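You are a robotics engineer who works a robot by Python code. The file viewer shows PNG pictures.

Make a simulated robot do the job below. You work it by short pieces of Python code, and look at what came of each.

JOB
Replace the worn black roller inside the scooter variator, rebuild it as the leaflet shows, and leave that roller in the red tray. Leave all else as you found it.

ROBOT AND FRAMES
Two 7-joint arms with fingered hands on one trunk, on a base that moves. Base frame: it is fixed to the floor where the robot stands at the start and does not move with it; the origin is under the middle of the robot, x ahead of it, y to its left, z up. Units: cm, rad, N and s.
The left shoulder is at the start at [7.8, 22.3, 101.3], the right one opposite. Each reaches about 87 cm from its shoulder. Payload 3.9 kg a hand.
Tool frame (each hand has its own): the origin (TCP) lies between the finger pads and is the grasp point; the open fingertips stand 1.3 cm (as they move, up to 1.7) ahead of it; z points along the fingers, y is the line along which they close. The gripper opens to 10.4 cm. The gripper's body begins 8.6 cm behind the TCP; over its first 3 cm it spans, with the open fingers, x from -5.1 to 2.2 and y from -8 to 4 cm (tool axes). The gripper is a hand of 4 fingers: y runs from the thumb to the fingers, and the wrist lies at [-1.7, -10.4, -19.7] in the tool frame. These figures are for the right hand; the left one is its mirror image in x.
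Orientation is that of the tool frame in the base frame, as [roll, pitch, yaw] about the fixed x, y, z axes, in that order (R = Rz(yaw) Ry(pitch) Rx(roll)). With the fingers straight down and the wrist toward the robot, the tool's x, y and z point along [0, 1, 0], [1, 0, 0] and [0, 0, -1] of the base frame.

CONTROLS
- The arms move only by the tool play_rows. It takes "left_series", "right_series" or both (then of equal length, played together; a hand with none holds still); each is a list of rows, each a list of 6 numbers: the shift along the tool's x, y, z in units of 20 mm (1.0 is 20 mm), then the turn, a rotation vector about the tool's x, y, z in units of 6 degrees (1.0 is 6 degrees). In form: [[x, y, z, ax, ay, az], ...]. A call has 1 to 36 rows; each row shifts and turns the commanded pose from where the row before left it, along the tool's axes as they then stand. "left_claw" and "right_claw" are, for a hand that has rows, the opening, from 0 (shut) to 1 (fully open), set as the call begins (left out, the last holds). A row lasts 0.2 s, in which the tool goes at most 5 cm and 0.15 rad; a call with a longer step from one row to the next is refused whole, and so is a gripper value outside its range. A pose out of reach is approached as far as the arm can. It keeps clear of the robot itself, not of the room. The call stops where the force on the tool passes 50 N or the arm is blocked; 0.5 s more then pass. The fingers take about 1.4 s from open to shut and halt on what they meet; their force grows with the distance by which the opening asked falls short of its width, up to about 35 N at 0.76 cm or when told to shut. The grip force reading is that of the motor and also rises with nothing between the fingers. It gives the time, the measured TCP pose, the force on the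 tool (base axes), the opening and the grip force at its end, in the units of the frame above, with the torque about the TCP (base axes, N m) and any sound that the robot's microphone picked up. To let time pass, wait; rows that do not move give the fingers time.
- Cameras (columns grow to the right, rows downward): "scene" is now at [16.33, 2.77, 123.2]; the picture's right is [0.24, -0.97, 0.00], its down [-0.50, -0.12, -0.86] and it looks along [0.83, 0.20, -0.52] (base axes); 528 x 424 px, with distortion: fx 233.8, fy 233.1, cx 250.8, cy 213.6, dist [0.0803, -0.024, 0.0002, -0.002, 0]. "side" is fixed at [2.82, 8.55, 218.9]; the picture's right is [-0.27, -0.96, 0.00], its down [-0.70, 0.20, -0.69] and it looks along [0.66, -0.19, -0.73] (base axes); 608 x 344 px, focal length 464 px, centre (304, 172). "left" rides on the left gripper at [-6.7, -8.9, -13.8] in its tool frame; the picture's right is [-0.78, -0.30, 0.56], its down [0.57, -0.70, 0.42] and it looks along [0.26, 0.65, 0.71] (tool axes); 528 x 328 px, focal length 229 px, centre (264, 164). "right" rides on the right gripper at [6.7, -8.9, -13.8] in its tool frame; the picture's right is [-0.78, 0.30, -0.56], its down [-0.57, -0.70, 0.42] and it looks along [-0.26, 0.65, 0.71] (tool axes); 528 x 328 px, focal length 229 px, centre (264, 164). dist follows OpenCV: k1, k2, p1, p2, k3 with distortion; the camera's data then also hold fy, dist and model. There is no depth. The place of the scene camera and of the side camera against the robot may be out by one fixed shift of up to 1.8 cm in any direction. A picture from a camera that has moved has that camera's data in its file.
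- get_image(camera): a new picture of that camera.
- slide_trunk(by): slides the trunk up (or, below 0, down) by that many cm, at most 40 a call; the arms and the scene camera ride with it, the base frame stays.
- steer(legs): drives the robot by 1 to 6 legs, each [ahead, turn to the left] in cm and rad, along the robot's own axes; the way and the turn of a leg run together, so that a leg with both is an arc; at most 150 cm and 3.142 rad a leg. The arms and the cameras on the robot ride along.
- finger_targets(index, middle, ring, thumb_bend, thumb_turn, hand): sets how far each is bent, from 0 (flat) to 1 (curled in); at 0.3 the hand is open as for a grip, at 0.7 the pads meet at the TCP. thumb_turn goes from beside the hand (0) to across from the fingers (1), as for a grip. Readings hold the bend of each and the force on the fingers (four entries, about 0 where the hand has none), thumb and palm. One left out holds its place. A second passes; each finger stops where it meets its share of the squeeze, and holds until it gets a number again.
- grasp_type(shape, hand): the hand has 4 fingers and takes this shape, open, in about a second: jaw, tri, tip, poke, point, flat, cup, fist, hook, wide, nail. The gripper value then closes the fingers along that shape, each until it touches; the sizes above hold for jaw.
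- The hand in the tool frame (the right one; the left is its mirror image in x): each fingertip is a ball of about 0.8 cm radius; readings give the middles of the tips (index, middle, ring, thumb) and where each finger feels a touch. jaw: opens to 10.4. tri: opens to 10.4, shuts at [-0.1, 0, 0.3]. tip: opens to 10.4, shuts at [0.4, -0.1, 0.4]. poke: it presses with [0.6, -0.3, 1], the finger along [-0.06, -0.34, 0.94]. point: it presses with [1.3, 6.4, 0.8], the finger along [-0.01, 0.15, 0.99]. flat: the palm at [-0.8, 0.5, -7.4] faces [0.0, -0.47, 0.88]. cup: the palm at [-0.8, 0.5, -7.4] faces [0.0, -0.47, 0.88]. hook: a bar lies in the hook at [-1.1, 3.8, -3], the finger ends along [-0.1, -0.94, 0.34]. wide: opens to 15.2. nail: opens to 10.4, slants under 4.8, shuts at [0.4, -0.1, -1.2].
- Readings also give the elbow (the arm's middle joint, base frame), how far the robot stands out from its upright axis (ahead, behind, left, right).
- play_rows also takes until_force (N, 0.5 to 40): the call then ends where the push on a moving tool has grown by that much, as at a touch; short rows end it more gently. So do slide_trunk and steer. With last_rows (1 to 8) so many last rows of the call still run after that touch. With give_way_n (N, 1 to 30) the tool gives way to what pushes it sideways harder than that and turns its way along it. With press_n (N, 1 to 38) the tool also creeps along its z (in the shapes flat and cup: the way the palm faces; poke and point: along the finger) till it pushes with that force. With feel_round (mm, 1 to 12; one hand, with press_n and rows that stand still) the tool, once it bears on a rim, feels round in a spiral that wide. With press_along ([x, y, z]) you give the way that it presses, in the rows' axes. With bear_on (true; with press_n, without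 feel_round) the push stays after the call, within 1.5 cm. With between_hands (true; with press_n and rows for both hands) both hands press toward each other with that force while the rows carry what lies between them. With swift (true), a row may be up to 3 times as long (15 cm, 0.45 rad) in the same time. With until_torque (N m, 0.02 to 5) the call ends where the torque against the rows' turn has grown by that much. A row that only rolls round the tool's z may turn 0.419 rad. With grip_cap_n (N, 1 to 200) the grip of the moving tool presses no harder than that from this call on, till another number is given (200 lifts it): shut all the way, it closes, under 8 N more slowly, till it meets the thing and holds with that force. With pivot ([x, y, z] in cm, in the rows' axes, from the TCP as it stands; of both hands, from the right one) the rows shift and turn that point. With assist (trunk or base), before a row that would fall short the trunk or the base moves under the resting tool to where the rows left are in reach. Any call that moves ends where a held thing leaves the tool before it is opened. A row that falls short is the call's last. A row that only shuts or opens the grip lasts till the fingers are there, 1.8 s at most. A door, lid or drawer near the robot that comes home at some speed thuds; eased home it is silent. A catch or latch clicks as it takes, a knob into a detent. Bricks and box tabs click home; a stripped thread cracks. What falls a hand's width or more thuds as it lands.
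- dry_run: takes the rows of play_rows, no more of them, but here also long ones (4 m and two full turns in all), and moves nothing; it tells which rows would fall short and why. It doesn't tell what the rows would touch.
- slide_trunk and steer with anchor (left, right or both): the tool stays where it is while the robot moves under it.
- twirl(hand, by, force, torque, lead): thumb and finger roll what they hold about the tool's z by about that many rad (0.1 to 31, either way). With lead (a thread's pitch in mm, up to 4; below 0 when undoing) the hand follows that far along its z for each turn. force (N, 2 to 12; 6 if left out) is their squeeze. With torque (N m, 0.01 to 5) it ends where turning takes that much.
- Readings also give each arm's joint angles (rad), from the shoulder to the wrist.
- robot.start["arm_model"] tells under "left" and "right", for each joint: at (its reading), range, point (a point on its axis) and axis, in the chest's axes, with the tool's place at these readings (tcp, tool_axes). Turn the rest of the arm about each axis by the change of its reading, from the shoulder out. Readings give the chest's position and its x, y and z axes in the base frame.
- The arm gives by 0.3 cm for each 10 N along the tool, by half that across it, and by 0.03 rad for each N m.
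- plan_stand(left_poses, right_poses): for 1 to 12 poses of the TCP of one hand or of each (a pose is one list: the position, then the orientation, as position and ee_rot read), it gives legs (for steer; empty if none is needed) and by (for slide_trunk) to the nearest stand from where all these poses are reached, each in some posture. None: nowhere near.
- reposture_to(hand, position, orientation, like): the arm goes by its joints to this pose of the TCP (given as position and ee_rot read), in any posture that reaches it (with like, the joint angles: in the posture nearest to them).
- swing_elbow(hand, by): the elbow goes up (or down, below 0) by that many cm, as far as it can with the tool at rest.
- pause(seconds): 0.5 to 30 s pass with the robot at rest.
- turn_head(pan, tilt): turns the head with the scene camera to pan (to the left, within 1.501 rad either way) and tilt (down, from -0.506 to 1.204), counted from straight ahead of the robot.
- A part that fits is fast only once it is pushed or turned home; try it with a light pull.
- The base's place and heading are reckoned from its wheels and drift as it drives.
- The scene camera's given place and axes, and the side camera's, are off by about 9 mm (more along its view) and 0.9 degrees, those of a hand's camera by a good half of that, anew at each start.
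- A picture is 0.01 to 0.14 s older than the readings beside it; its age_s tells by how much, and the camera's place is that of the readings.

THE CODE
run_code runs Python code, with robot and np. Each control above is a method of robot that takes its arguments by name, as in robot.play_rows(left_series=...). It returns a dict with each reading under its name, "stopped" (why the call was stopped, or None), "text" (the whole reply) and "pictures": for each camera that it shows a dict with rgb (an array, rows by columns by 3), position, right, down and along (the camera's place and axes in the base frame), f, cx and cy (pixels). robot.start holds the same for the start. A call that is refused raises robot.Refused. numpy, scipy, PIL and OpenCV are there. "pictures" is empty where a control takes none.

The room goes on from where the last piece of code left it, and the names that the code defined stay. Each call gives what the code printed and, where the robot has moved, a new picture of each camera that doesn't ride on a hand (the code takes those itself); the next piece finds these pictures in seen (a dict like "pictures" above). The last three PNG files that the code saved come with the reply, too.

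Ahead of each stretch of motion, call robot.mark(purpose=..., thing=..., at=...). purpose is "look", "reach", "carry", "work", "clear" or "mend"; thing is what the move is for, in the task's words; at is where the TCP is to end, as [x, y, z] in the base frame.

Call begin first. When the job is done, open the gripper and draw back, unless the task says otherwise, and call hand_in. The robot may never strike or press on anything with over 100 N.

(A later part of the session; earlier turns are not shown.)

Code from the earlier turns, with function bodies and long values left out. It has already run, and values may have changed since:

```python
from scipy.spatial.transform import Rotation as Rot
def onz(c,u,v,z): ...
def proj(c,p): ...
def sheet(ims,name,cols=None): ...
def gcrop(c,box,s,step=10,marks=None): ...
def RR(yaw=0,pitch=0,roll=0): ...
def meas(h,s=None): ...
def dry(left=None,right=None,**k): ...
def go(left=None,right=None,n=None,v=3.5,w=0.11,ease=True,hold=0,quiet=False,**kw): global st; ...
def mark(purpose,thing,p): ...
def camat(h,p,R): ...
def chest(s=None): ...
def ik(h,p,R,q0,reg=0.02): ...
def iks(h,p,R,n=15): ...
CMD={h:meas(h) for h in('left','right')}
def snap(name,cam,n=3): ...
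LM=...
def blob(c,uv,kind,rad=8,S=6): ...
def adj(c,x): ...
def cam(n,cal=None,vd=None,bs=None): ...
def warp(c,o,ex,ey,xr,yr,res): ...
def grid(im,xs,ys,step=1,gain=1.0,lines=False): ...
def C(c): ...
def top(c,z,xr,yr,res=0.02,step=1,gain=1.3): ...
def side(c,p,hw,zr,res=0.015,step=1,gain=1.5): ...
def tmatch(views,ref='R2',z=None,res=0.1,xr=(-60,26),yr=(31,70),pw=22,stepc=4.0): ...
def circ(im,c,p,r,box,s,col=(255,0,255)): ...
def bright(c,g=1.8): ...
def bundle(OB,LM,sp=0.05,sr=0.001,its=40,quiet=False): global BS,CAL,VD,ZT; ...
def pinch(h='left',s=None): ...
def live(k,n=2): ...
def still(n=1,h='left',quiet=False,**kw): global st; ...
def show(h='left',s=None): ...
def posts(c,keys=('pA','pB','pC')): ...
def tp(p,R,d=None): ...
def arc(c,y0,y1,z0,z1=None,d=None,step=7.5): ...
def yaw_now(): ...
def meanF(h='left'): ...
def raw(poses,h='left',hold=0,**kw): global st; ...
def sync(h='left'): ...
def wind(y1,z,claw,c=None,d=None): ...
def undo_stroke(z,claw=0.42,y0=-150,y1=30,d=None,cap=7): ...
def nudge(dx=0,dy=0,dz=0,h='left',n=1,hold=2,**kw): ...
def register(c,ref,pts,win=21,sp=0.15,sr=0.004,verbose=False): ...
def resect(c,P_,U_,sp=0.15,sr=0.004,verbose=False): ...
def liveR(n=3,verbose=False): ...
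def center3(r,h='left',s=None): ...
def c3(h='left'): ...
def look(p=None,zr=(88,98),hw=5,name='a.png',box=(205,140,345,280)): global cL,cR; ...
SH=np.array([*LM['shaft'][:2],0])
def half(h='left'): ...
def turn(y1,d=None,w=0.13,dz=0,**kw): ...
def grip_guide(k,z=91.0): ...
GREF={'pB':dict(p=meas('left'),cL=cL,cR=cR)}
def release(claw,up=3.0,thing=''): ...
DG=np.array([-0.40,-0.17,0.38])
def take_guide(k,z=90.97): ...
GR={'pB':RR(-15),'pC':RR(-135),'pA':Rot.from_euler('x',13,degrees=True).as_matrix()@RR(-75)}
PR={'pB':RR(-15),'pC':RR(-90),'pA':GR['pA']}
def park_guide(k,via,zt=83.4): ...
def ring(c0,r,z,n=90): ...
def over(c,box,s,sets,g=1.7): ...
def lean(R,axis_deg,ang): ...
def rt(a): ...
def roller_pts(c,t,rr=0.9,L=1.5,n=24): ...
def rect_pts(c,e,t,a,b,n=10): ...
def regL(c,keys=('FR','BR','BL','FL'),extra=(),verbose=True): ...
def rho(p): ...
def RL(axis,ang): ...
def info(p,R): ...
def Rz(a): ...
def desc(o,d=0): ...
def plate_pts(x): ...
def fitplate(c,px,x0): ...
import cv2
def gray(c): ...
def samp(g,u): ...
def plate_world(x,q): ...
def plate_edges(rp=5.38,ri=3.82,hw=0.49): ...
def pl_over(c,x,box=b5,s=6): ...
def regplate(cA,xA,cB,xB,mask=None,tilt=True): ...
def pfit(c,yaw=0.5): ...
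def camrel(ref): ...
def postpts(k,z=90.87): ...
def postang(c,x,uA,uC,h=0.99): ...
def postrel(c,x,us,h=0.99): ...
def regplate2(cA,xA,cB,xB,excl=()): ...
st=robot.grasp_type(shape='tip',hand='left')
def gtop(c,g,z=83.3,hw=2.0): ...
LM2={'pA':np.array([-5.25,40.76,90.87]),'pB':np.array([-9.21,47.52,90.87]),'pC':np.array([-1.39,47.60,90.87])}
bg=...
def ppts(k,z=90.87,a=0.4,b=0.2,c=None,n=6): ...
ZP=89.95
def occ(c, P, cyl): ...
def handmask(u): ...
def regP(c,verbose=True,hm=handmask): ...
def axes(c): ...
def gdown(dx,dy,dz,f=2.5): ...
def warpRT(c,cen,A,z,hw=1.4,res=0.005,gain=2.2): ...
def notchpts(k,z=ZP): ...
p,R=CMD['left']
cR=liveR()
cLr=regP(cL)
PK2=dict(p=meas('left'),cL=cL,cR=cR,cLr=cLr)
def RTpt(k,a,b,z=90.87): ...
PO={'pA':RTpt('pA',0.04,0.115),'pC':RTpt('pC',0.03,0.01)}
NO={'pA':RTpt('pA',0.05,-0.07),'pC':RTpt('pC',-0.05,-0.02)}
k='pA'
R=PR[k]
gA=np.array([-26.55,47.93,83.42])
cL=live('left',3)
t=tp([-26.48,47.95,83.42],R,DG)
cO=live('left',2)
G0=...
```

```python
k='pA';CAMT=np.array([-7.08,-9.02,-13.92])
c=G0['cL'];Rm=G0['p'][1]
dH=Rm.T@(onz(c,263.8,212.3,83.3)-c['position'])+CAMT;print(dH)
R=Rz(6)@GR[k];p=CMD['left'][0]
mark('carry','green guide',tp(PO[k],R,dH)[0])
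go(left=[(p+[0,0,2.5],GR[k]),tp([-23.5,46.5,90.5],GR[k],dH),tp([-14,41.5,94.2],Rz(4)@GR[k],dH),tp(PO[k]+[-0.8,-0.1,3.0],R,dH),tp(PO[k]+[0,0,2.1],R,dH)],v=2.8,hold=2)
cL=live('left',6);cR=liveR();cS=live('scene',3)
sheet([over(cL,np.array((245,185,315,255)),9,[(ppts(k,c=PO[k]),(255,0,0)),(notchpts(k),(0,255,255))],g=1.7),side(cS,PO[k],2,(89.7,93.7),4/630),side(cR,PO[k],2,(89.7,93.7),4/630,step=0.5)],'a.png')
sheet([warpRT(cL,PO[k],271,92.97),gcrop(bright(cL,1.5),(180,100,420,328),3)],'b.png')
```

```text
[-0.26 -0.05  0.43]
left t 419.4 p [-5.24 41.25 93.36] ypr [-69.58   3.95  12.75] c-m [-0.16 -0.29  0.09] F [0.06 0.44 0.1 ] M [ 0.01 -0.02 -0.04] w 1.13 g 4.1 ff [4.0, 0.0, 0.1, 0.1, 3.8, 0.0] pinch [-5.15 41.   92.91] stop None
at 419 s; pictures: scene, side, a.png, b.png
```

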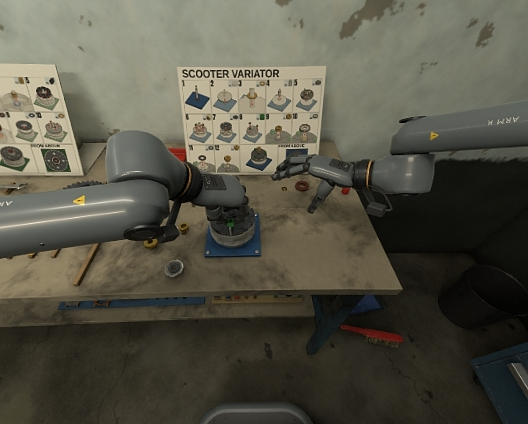

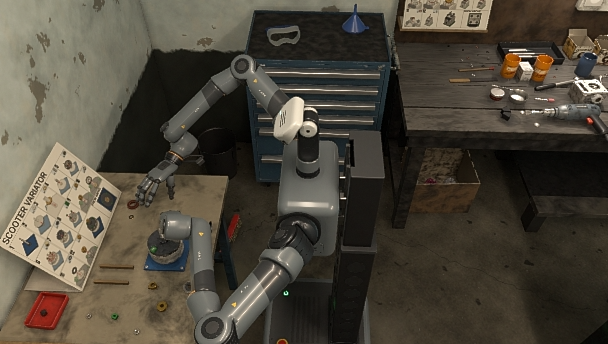

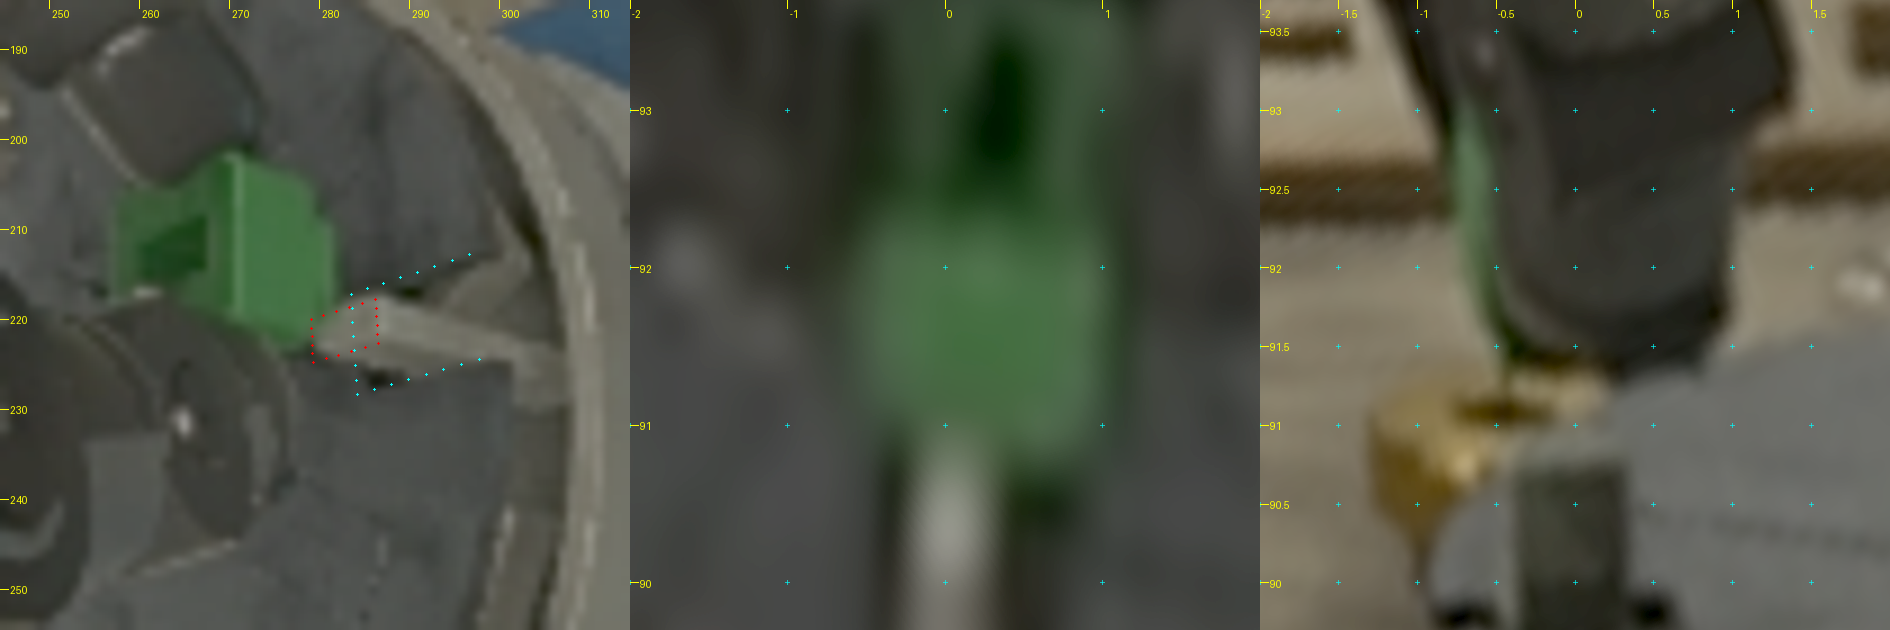

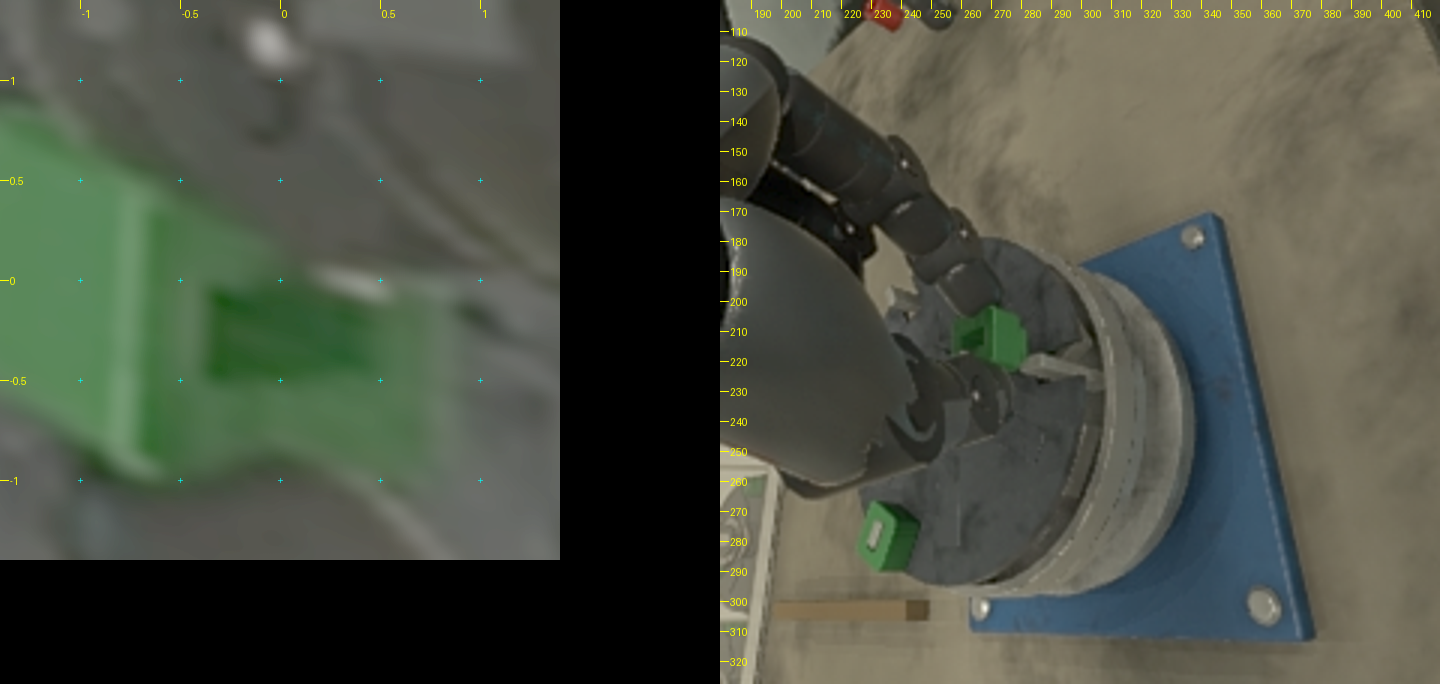

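```python
def inpoly(u,poly): 
    m=np.zeros((328,528),np.uint8);cv2.fillPoly(m,[np.array(poly,np.int32)],1)
    ui=np.clip(np.round(u).astype(int),0,[527,327]);return (m[ui[:,1],ui[:,0]]>0)|(u[:,0]>520)|(u[:,1]>320)|(u[:,1]<8)
HP=[(0,0),(215,100),(262,150),(277,185),(285,205),(285,224),(280,245),(255,258),(225,268),(200,275),(0,328)]
hm2=lambda u:inpoly(u,HP)
cLr=regP(cL,hm=hm2)
cs=regL(cL,keys=('FR','FL'))
HA=G0['cL']['position'][2]-83.3
for cc_ in(cL,cLr,cs):
    h=onz(cc_,263.8,212.3,cc_['position'][2]-HA);pz=onz(cc_,286.8,220.2,90.87)+[0,0.4,0];print(h,pz,h-pz,h-PO[k])
def gmodel(c0,A,tilt=(0,0)):
    R_=Rot.from_rotvec(np.radians([tilt[0],tilt[1],0])).as_matrix()@Rz(A);o=[]
    def rect(a,b,z,n=7):
        s=np.linspace(-1,1,n);return [[x*a,y*b,z] for x in s for y in(-1,1)]+[[x*a,y*b,z] for y in s for x in(-1,1)]
    return c0+np.array(rect(0.8,0.76,0)+rect(0.46,0.26,0,4)+rect(0.8,0.76,-0.95)+rect(0.63,0.43,-1.42,5))@R_.T
h=onz(cLr,263.8,212.3,cLr['position'][2]-HA)
bgA=np.array((252,196,302,232))
sheet([over(cLr,bgA,19,[(gmodel(h,269),(255,0,0)),(ppts(k,c=PO[k]),(255,255,0)),(notchpts(k),(0,255,255))],g=1.9),over(cLr,bgA,19,[],g=1.9)],'a.png')
```

```text
regP n 3614 shift [-0.09 -0.08  0.22] rot [-0.02  0.02  0.02] cc 0.84
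reg n 2 shift [-0.03 -0.07  0.08] rot [-0.01 -0.04 -0.13] res 0.16
[-4.99 40.99 92.82] [-5.37 40.75 90.87] [0.38 0.23 1.95] [0.37 0.19 1.95]
[-5.09 40.89 93.04] [-5.38 40.85 90.87] [0.3  0.05 2.17] [0.28 0.1  2.17]
[-5.02 40.92 92.9 ] [-5.36 40.76 90.87] [0.34 0.16 2.03] [0.35 0.12 2.03]
at 419 s; pictures: a.png
```

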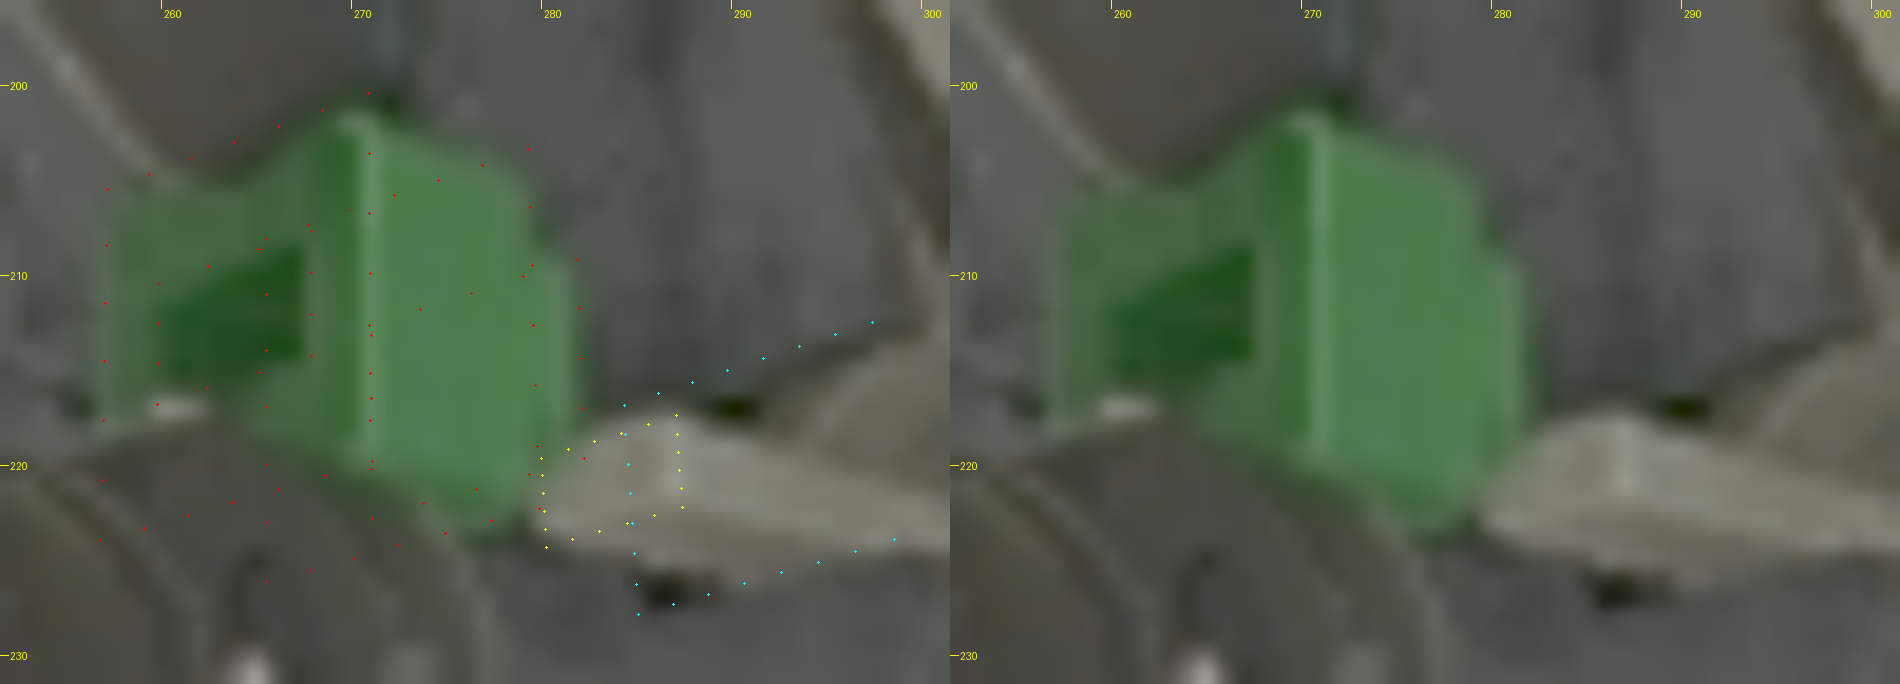

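```python
p,R=CMD['left'];c0=p+R@dH+[-0.28,-0.06,0];R2=Rz(1.5)@R
go(left=[tp(c0+[0,0,-0.25],R2,dH)],n=2,quiet=True)
gdown(0,0,-1.25)
def gview(k,px,H,A,hm=hm2):
    global cL,cR,cLr
    cL=live('left',6);cR=liveR();cLr=regP(cL,hm=hm)
    h=onz(cLr,px[0],px[1],cLr['position'][2]-H);print('hole',h,'vs post',h-PO[k],'vs notch',h-NO[k],'F',meanF())
    sheet([over(cLr,bgA,19,[(gmodel(h,A),(255,0,0)),(ppts(k,c=PO[k]),(255,255,0)),(notchpts(k),(0,255,255))],g=1.9),over(cLr,bgA,19,[],g=1.9)],'a.png')
    return h
h=gview(k,(263.8,212.3),HA,270.5)
sheet([side(cR,SH,6.5,(86,96),13/900,gain=2),side(live('scene',4),PO[k],2,(88.7,92.7),4/690)],'b.png')
```

```text
left t 421.5 p [-5.52 41.02 92.63] ypr [-67.94   3.84  12.63] c-m [0. 0. 0.] F [-1.17 -0.29 -0.3 ] M [0.01 0.04 0.  ] w 1.0 g 3.8 ff [4.3, 0.1, 0.1, 0.0, 4.3, 0.1] pinch [-5.35 40.72 92.16] stop stopped in row 4 (left hand): the force on the tool changed by as much as was asked; the commanded pose now lies on the row's line, as far along as the tool got
    ["stopped in row 4 (left hand): the force on the tool changed by as much as was asked; the commanded pose now lies on the row's line, as far along as the tool got"]
regP n 2401 shift [-0.02  0.16 -0.12] rot [-0.02 -0.02 -0.14] cc 0.81
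hole [-5.34 41.07 92.03] vs post [0.03 0.28 1.16] vs notch [-0.16  0.26  1.16] F None
at 421 s; pictures: scene, side, a.png, b.png
```

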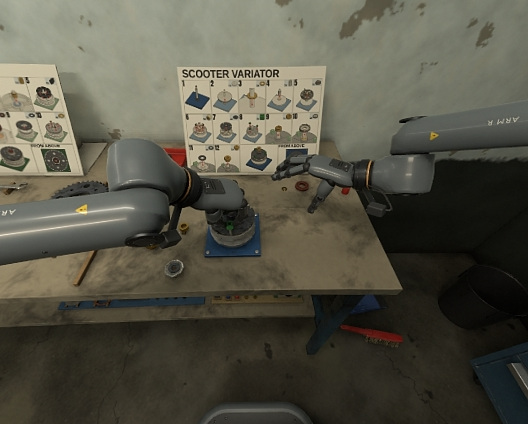

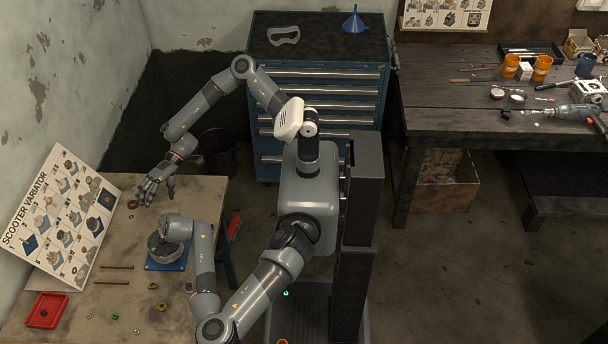

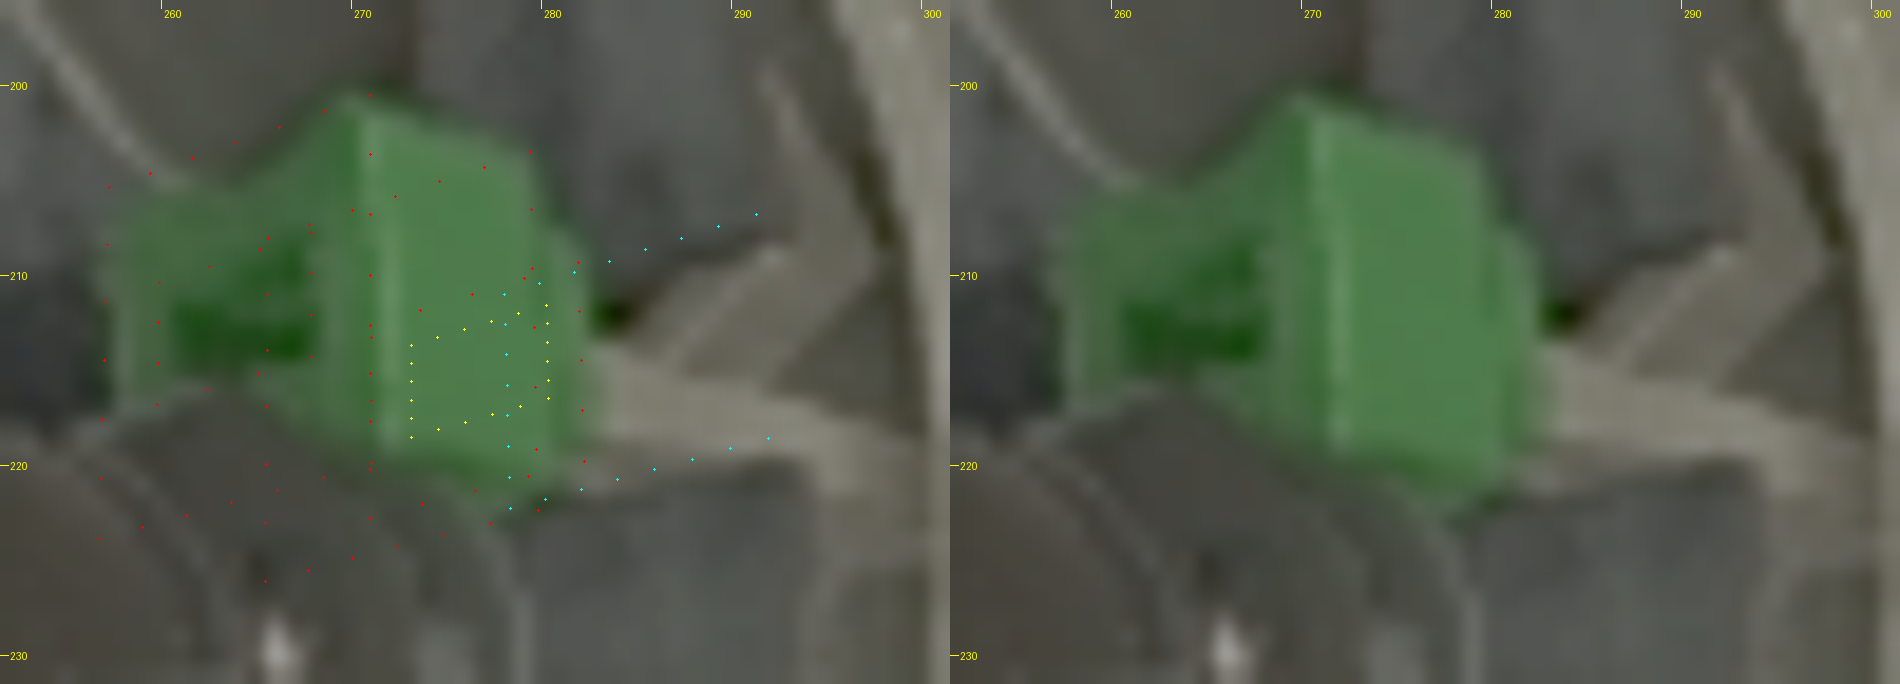

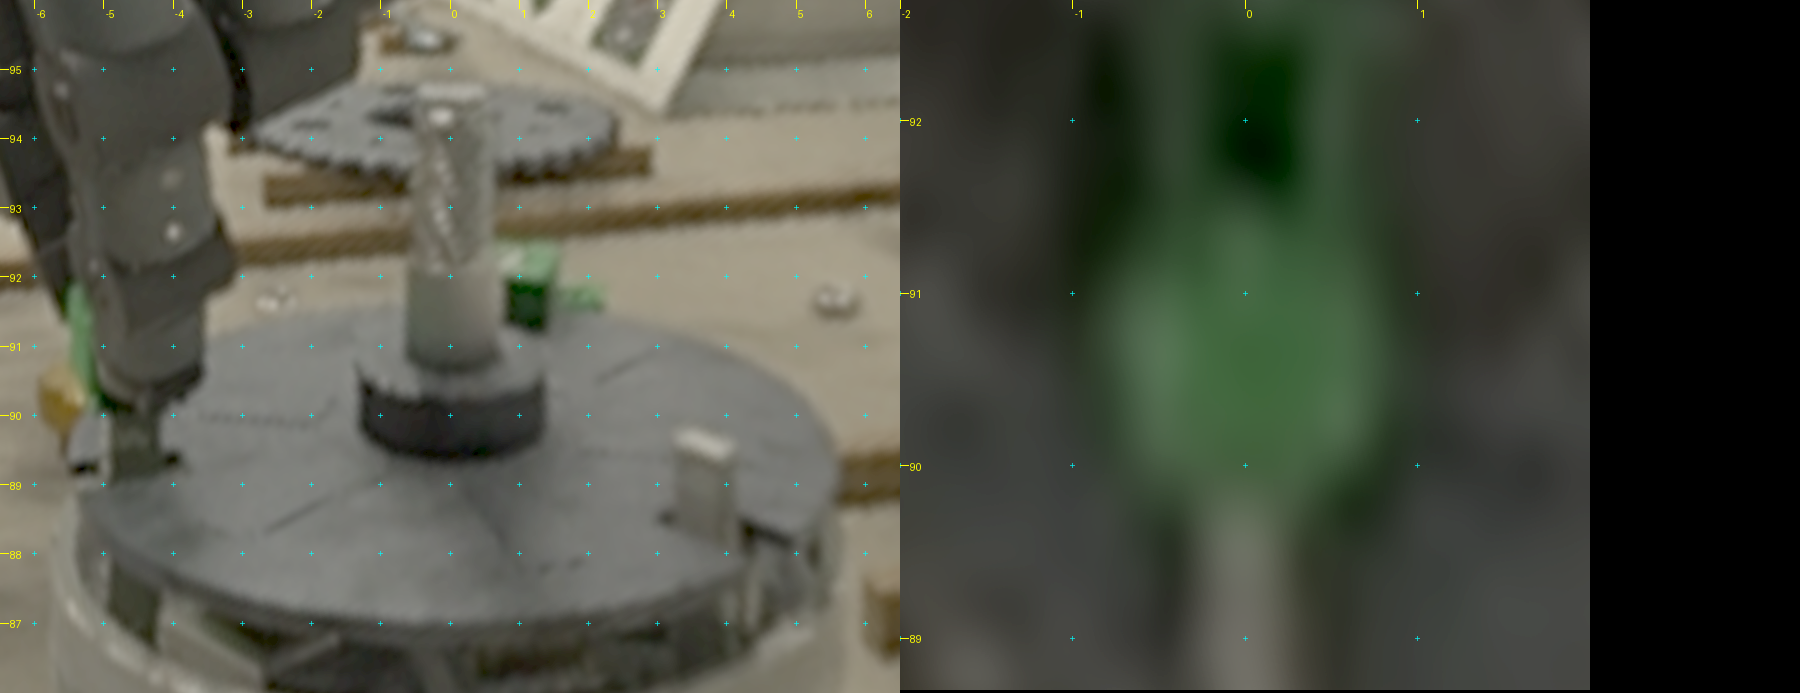

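```python
cR=liveR(6)
u=proj(cR,PO[k][None])[0];bR=np.array((int(u[0])-14,int(u[1])-20,int(u[0])+18,int(u[1])+12))
sheet([over(cR,bR,20,[],g=2.0),over(cR,bR,20,[(gmodel(PO[k]+[0,0,1.25],271),(255,0,0)),(ppts(k,c=PO[k]),(255,255,0))],g=2.0),over(PK2['cR'],bR,20,[(ppts(k,c=PO[k]),(255,255,0))],g=2.0)],'a.png')
cs=regL(cL,keys=('FR','FL'));print(onz(cs,264.4,212,cs['position'][2]-HA)-PO[k])
```

```text
reg n 2 shift [ 0.   -0.04 -0.04] rot [-0.03  0.02 -0.1 ] res 0.09
[ 0.05 -0.01  1.24]
at 421 s; pictures: a.png
```

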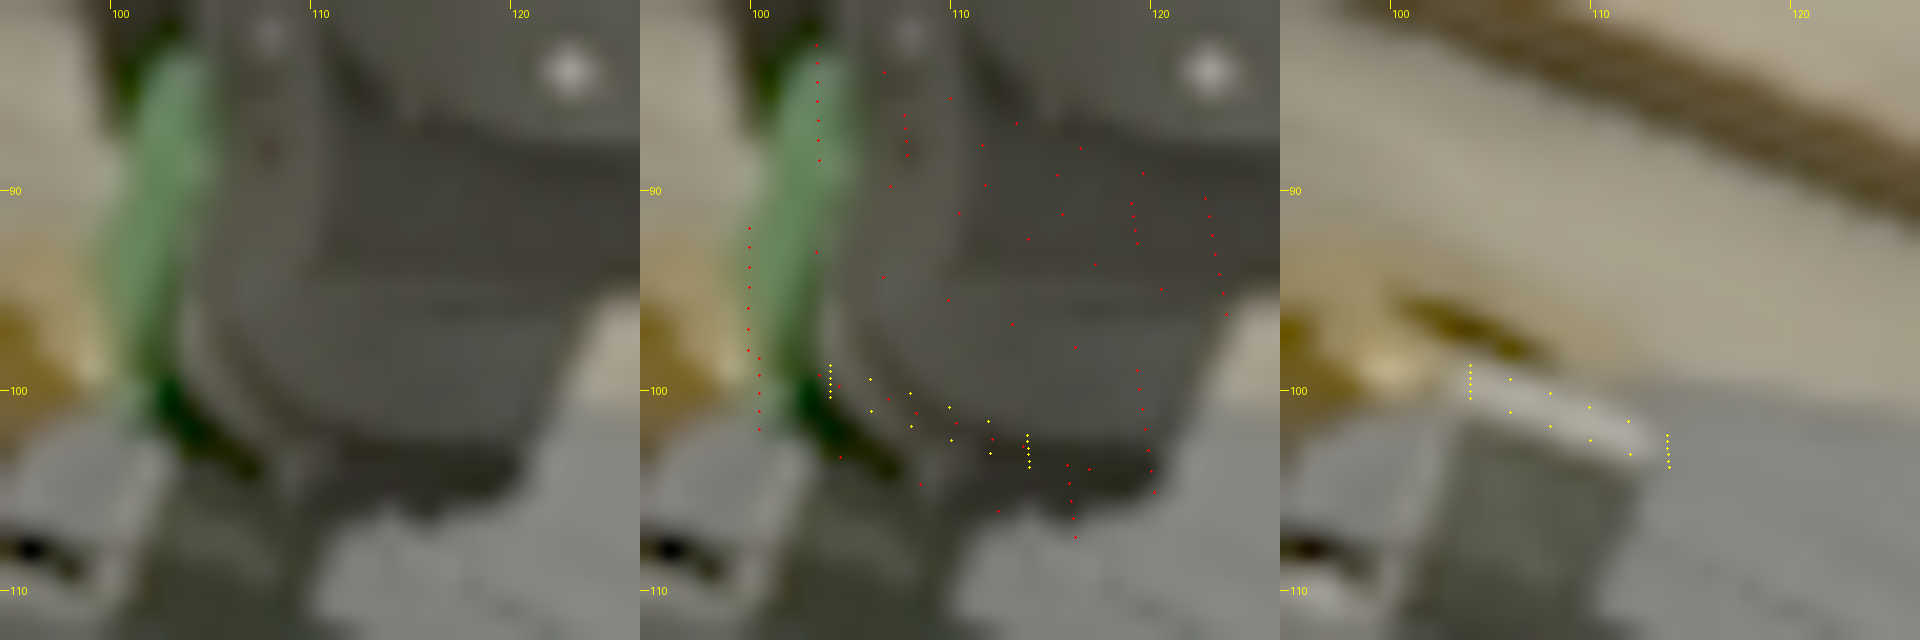

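```python
p,R=CMD['left']
go(left=[(p+[0,0,-0.4],R),(p+[0.12,0,-0.62],R)],n=4,hold=2,until_force=4)
def gview(k,px,H,A,useP=False):
    global cL,cR,cLr
    cL=live('left',6);cR=liveR();cLr=regL(cL,keys=('FR','FL'))
    h=onz(cLr,px[0],px[1],cLr['position'][2]-H);print('hole',h,'vs post',h-PO[k],'vs notch',h-NO[k],'F',meanF())
    sheet([over(cLr,bgA,19,[(gmodel(h,A),(255,0,0)),(ppts(k,c=PO[k]),(255,255,0)),(notchpts(k),(0,255,255))],g=1.9),over(cLr,bgA,19,[],g=1.9)],'a.png')
    return h
h=gview(k,(264.4,212),HA,272)
sheet([warpRT(cLr,NO[k],271,h[2],hw=1.8,res=0.005),warpRT(cLr,NO[k],271,89.9,hw=1.8,res=0.005)],'b.png')
```

```text
left t 422.8 p [-5.4  41.03 92.08] ypr [-67.94   3.84  12.63] c-m [-0.16 -0.14 -0.07] F [-0.06 -0.13 -0.4 ] M [-0.02 -0.01  0.02] w 1.11 g 3.9 ff [3.9, 0.0, 0.0, 0.1, 4.2, 0.1] pinch [-5.27 40.79 91.65] stop None
reg n 2 shift [0.02 0.03 0.04] rot [ 0.   -0.13 -0.09] res 0.14
hole [-5.16 40.79 91.44] vs post [ 0.2  -0.01  0.57] vs notch [ 0.02 -0.03  0.57] F [-0.34 -0.17  0.17]
at 423 s; pictures: scene, side, a.png, b.png
```

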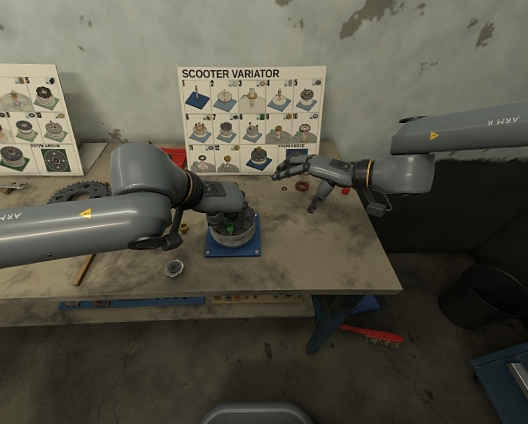

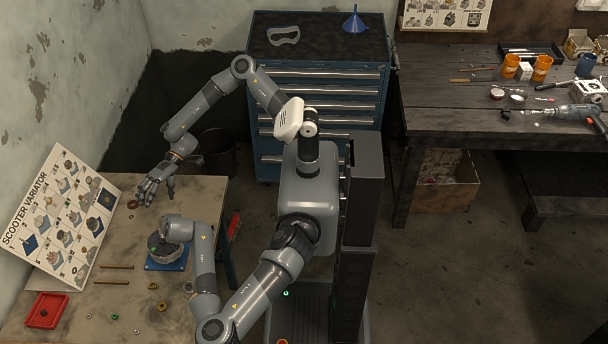

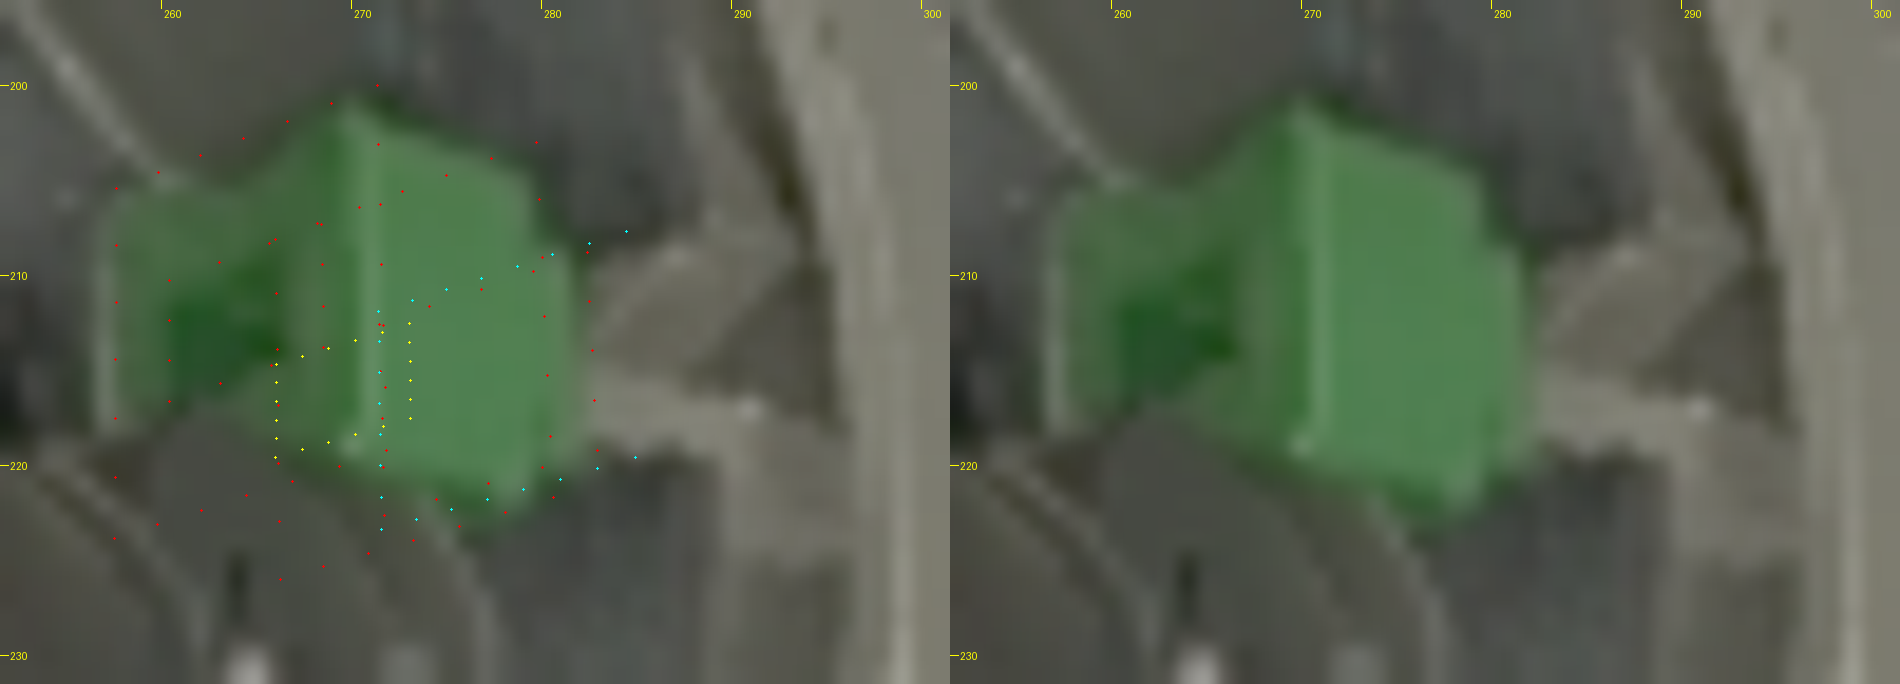

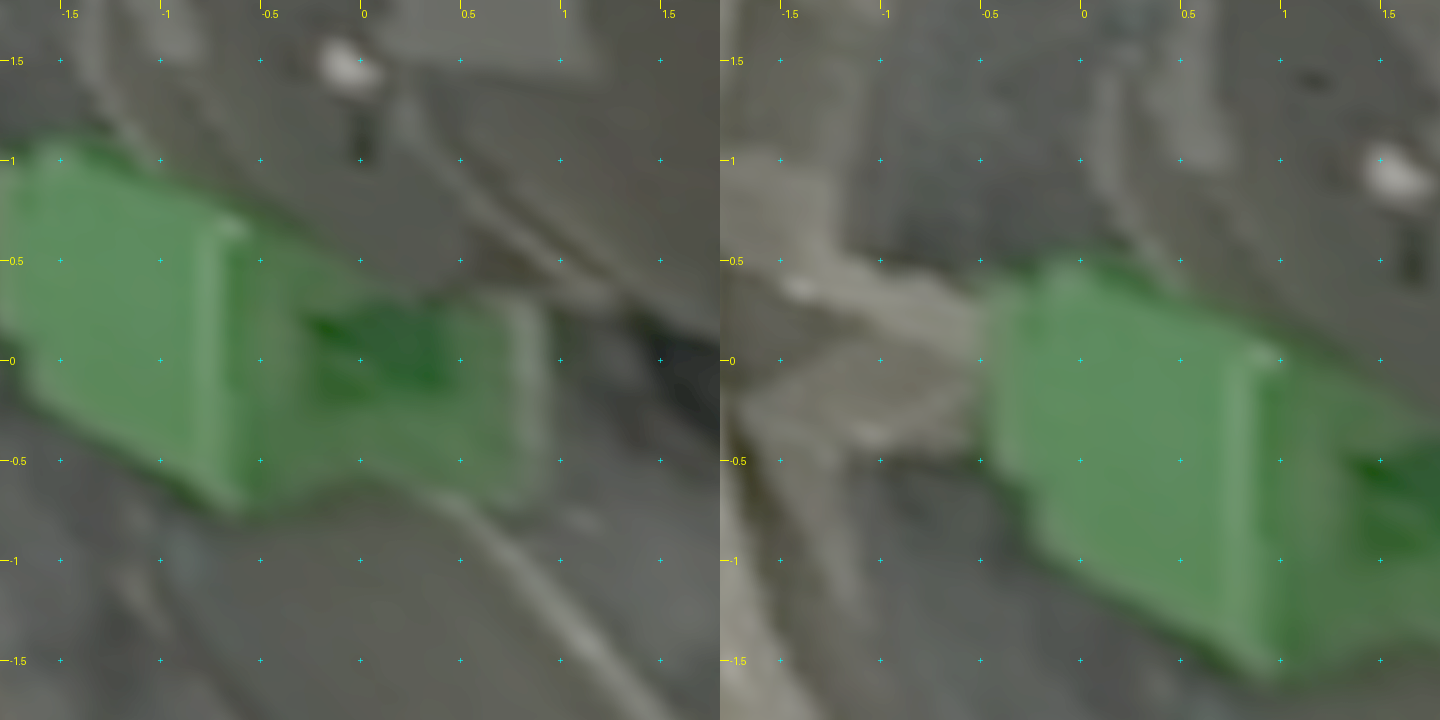

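```python
p,R=CMD['left']
go(left=[(p+[0.05,0,0],R)],n=1,quiet=True)
gdown(0,0,-0.56,f=2.5)
h=gview(k,(263.8,212.4),HA,271)
sheet([side(cR,SH,6.5,(86,96),13/900,gain=2),side(PK2['cR'],SH,6.5,(86,96),13/900,gain=2)],'b.png')
```

```text
left t 424.3 p [-5.57 41.13 91.45] ypr [-67.8    3.95  12.69] c-m [ 0.06 -0.24 -0.  ] F [-0.25 -0.19  3.  ] M [-0.02 -0.01 -0.04] w 1.12 g 3.7 ff [4.1, 0.1, 0.1, 0.1, 4.8, 0.0] pinch [-5.41 40.9  91.02] stop None
reg n 2 shift [ 0.03 -0.07 -0.04] rot [ 0.02  0.05 -0.07] res 0.05
hole [-5.21 40.79 90.96] vs post [ 0.15 -0.01  0.09] vs notch [-0.03 -0.02  0.09] F [-0.69 -0.99  2.19]
at 424 s; pictures: scene, side, a.png, b.png
```

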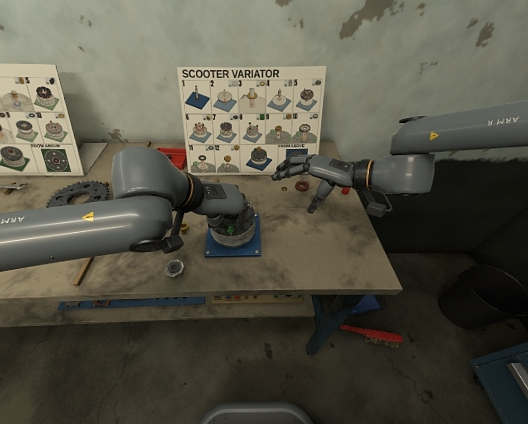

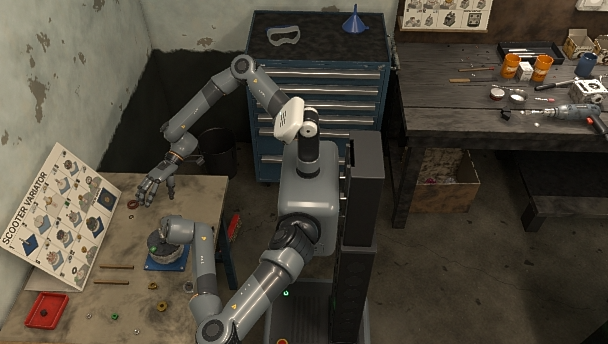

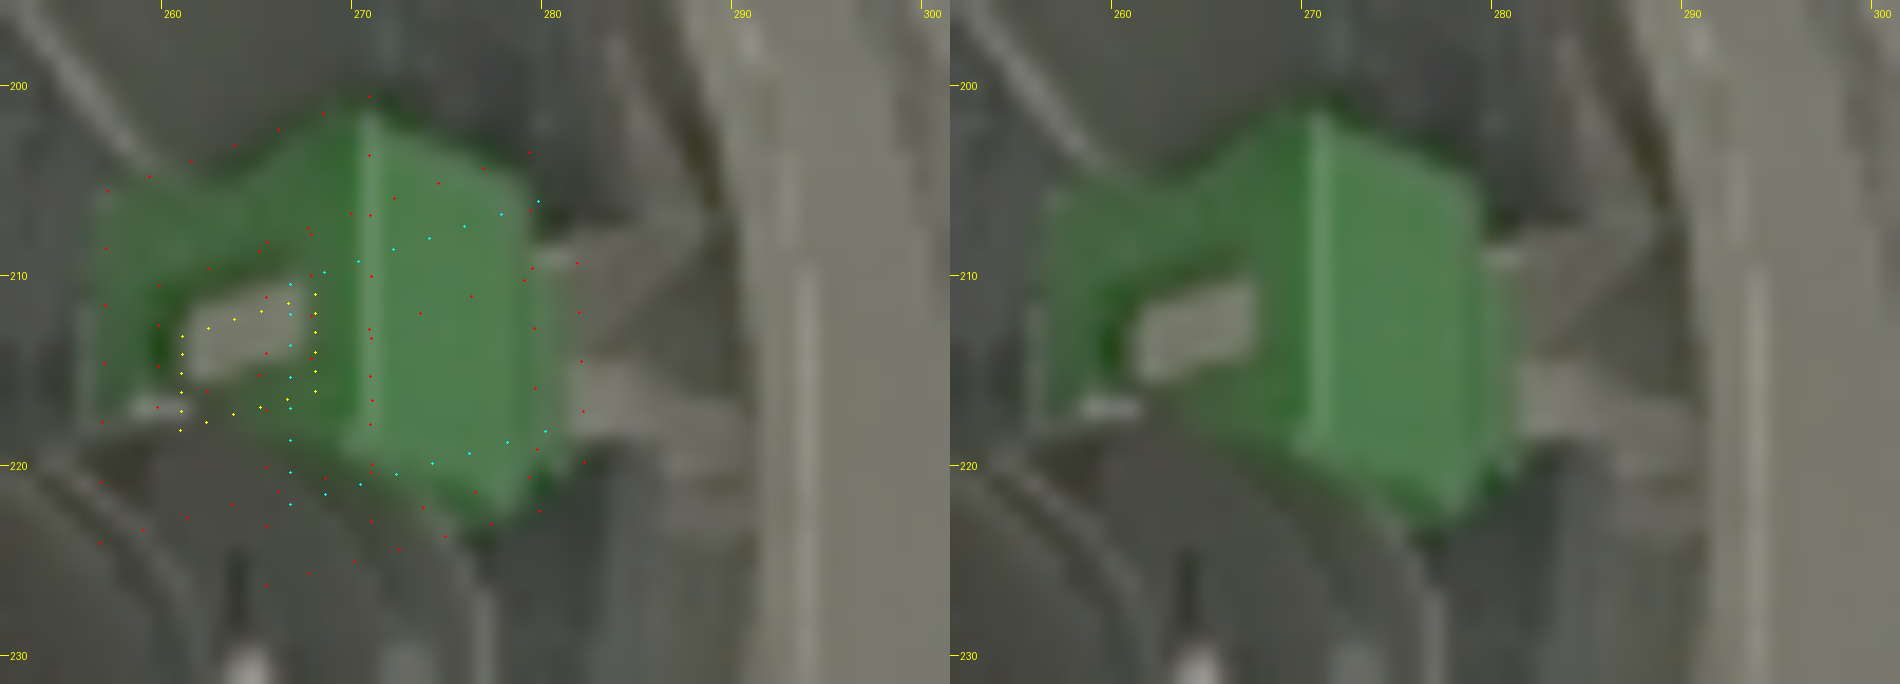

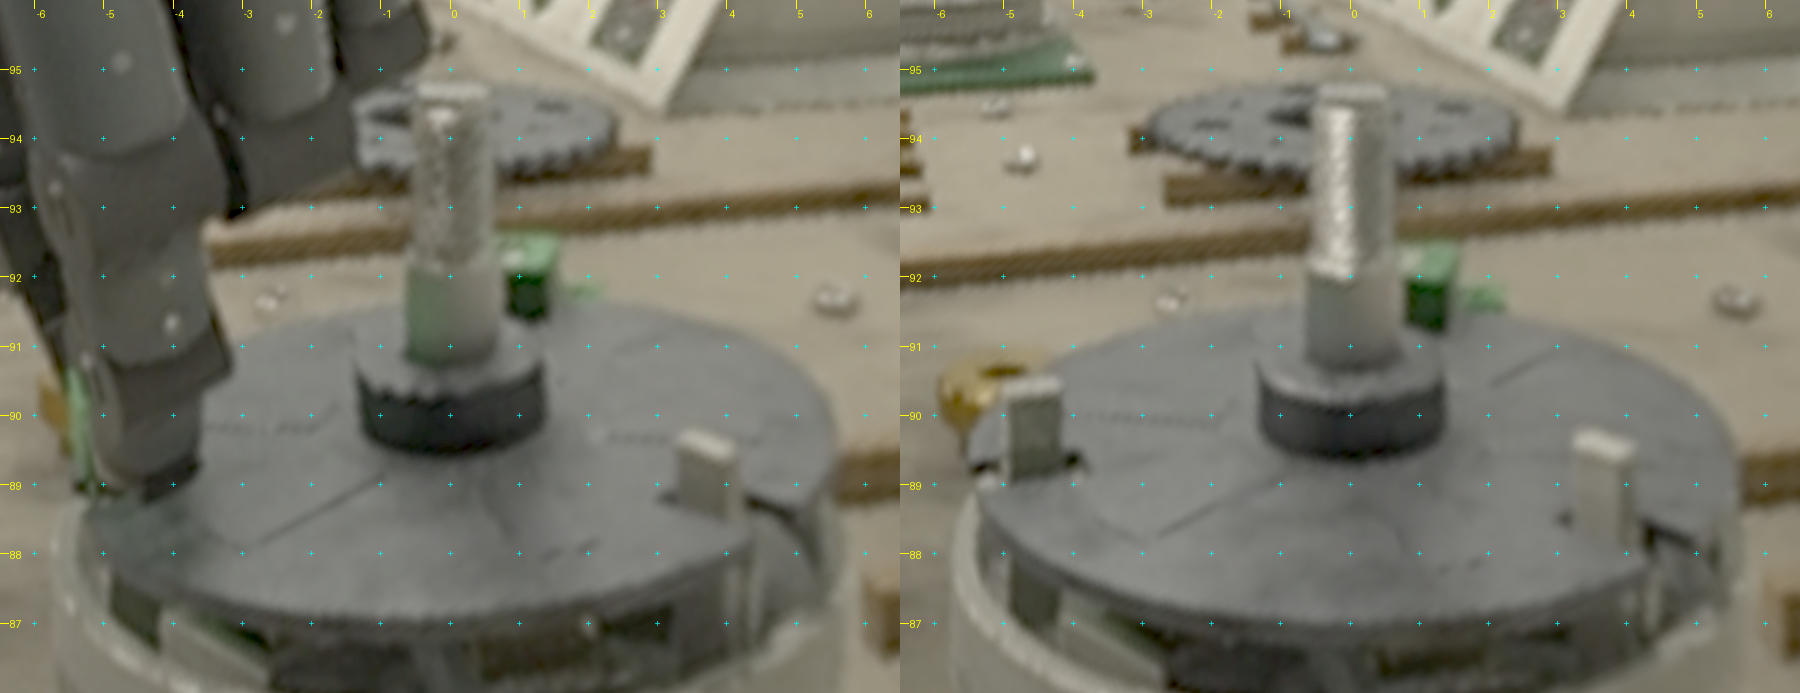

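```python
p,R=CMD['left'];mark('mend','green guide',p+[0.13,0,-0.1])
go(left=[(p+[0,0,0.42],R),(p+[0.13,0,0.45],R)],n=3,hold=2)
h=gview(k,(263.8,212.4),HA,271)
sheet([warpRT(cLr,NO[k],271,89.9,hw=1.8,res=0.005),side(cR,SH,6.5,(86,96),13/900,gain=2)],'b.png')
```

```text
left t 425.4 p [-5.32 41.06 91.91] ypr [-67.8    3.95  12.69] c-m [-0.06 -0.16 -0.01] F [-0.32 -0.   -0.1 ] M [ 0.02 -0.    0.  ] w 1.11 g 4.1 ff [3.8, 0.0, 0.0, 0.0, 4.2, 0.0] pinch [-5.18 40.74 91.45] stop None
reg n 2 shift [ 0.09  0.05 -0.02] rot [ 0.04 -0.12 -0.13] res 0.14
hole [-5.09 40.85 91.36] vs post [0.27 0.06 0.49] vs notch [0.09 0.04 0.49] F [-0.52  0.25  0.1 ]
at 425 s; pictures: scene, side, a.png, b.png
```

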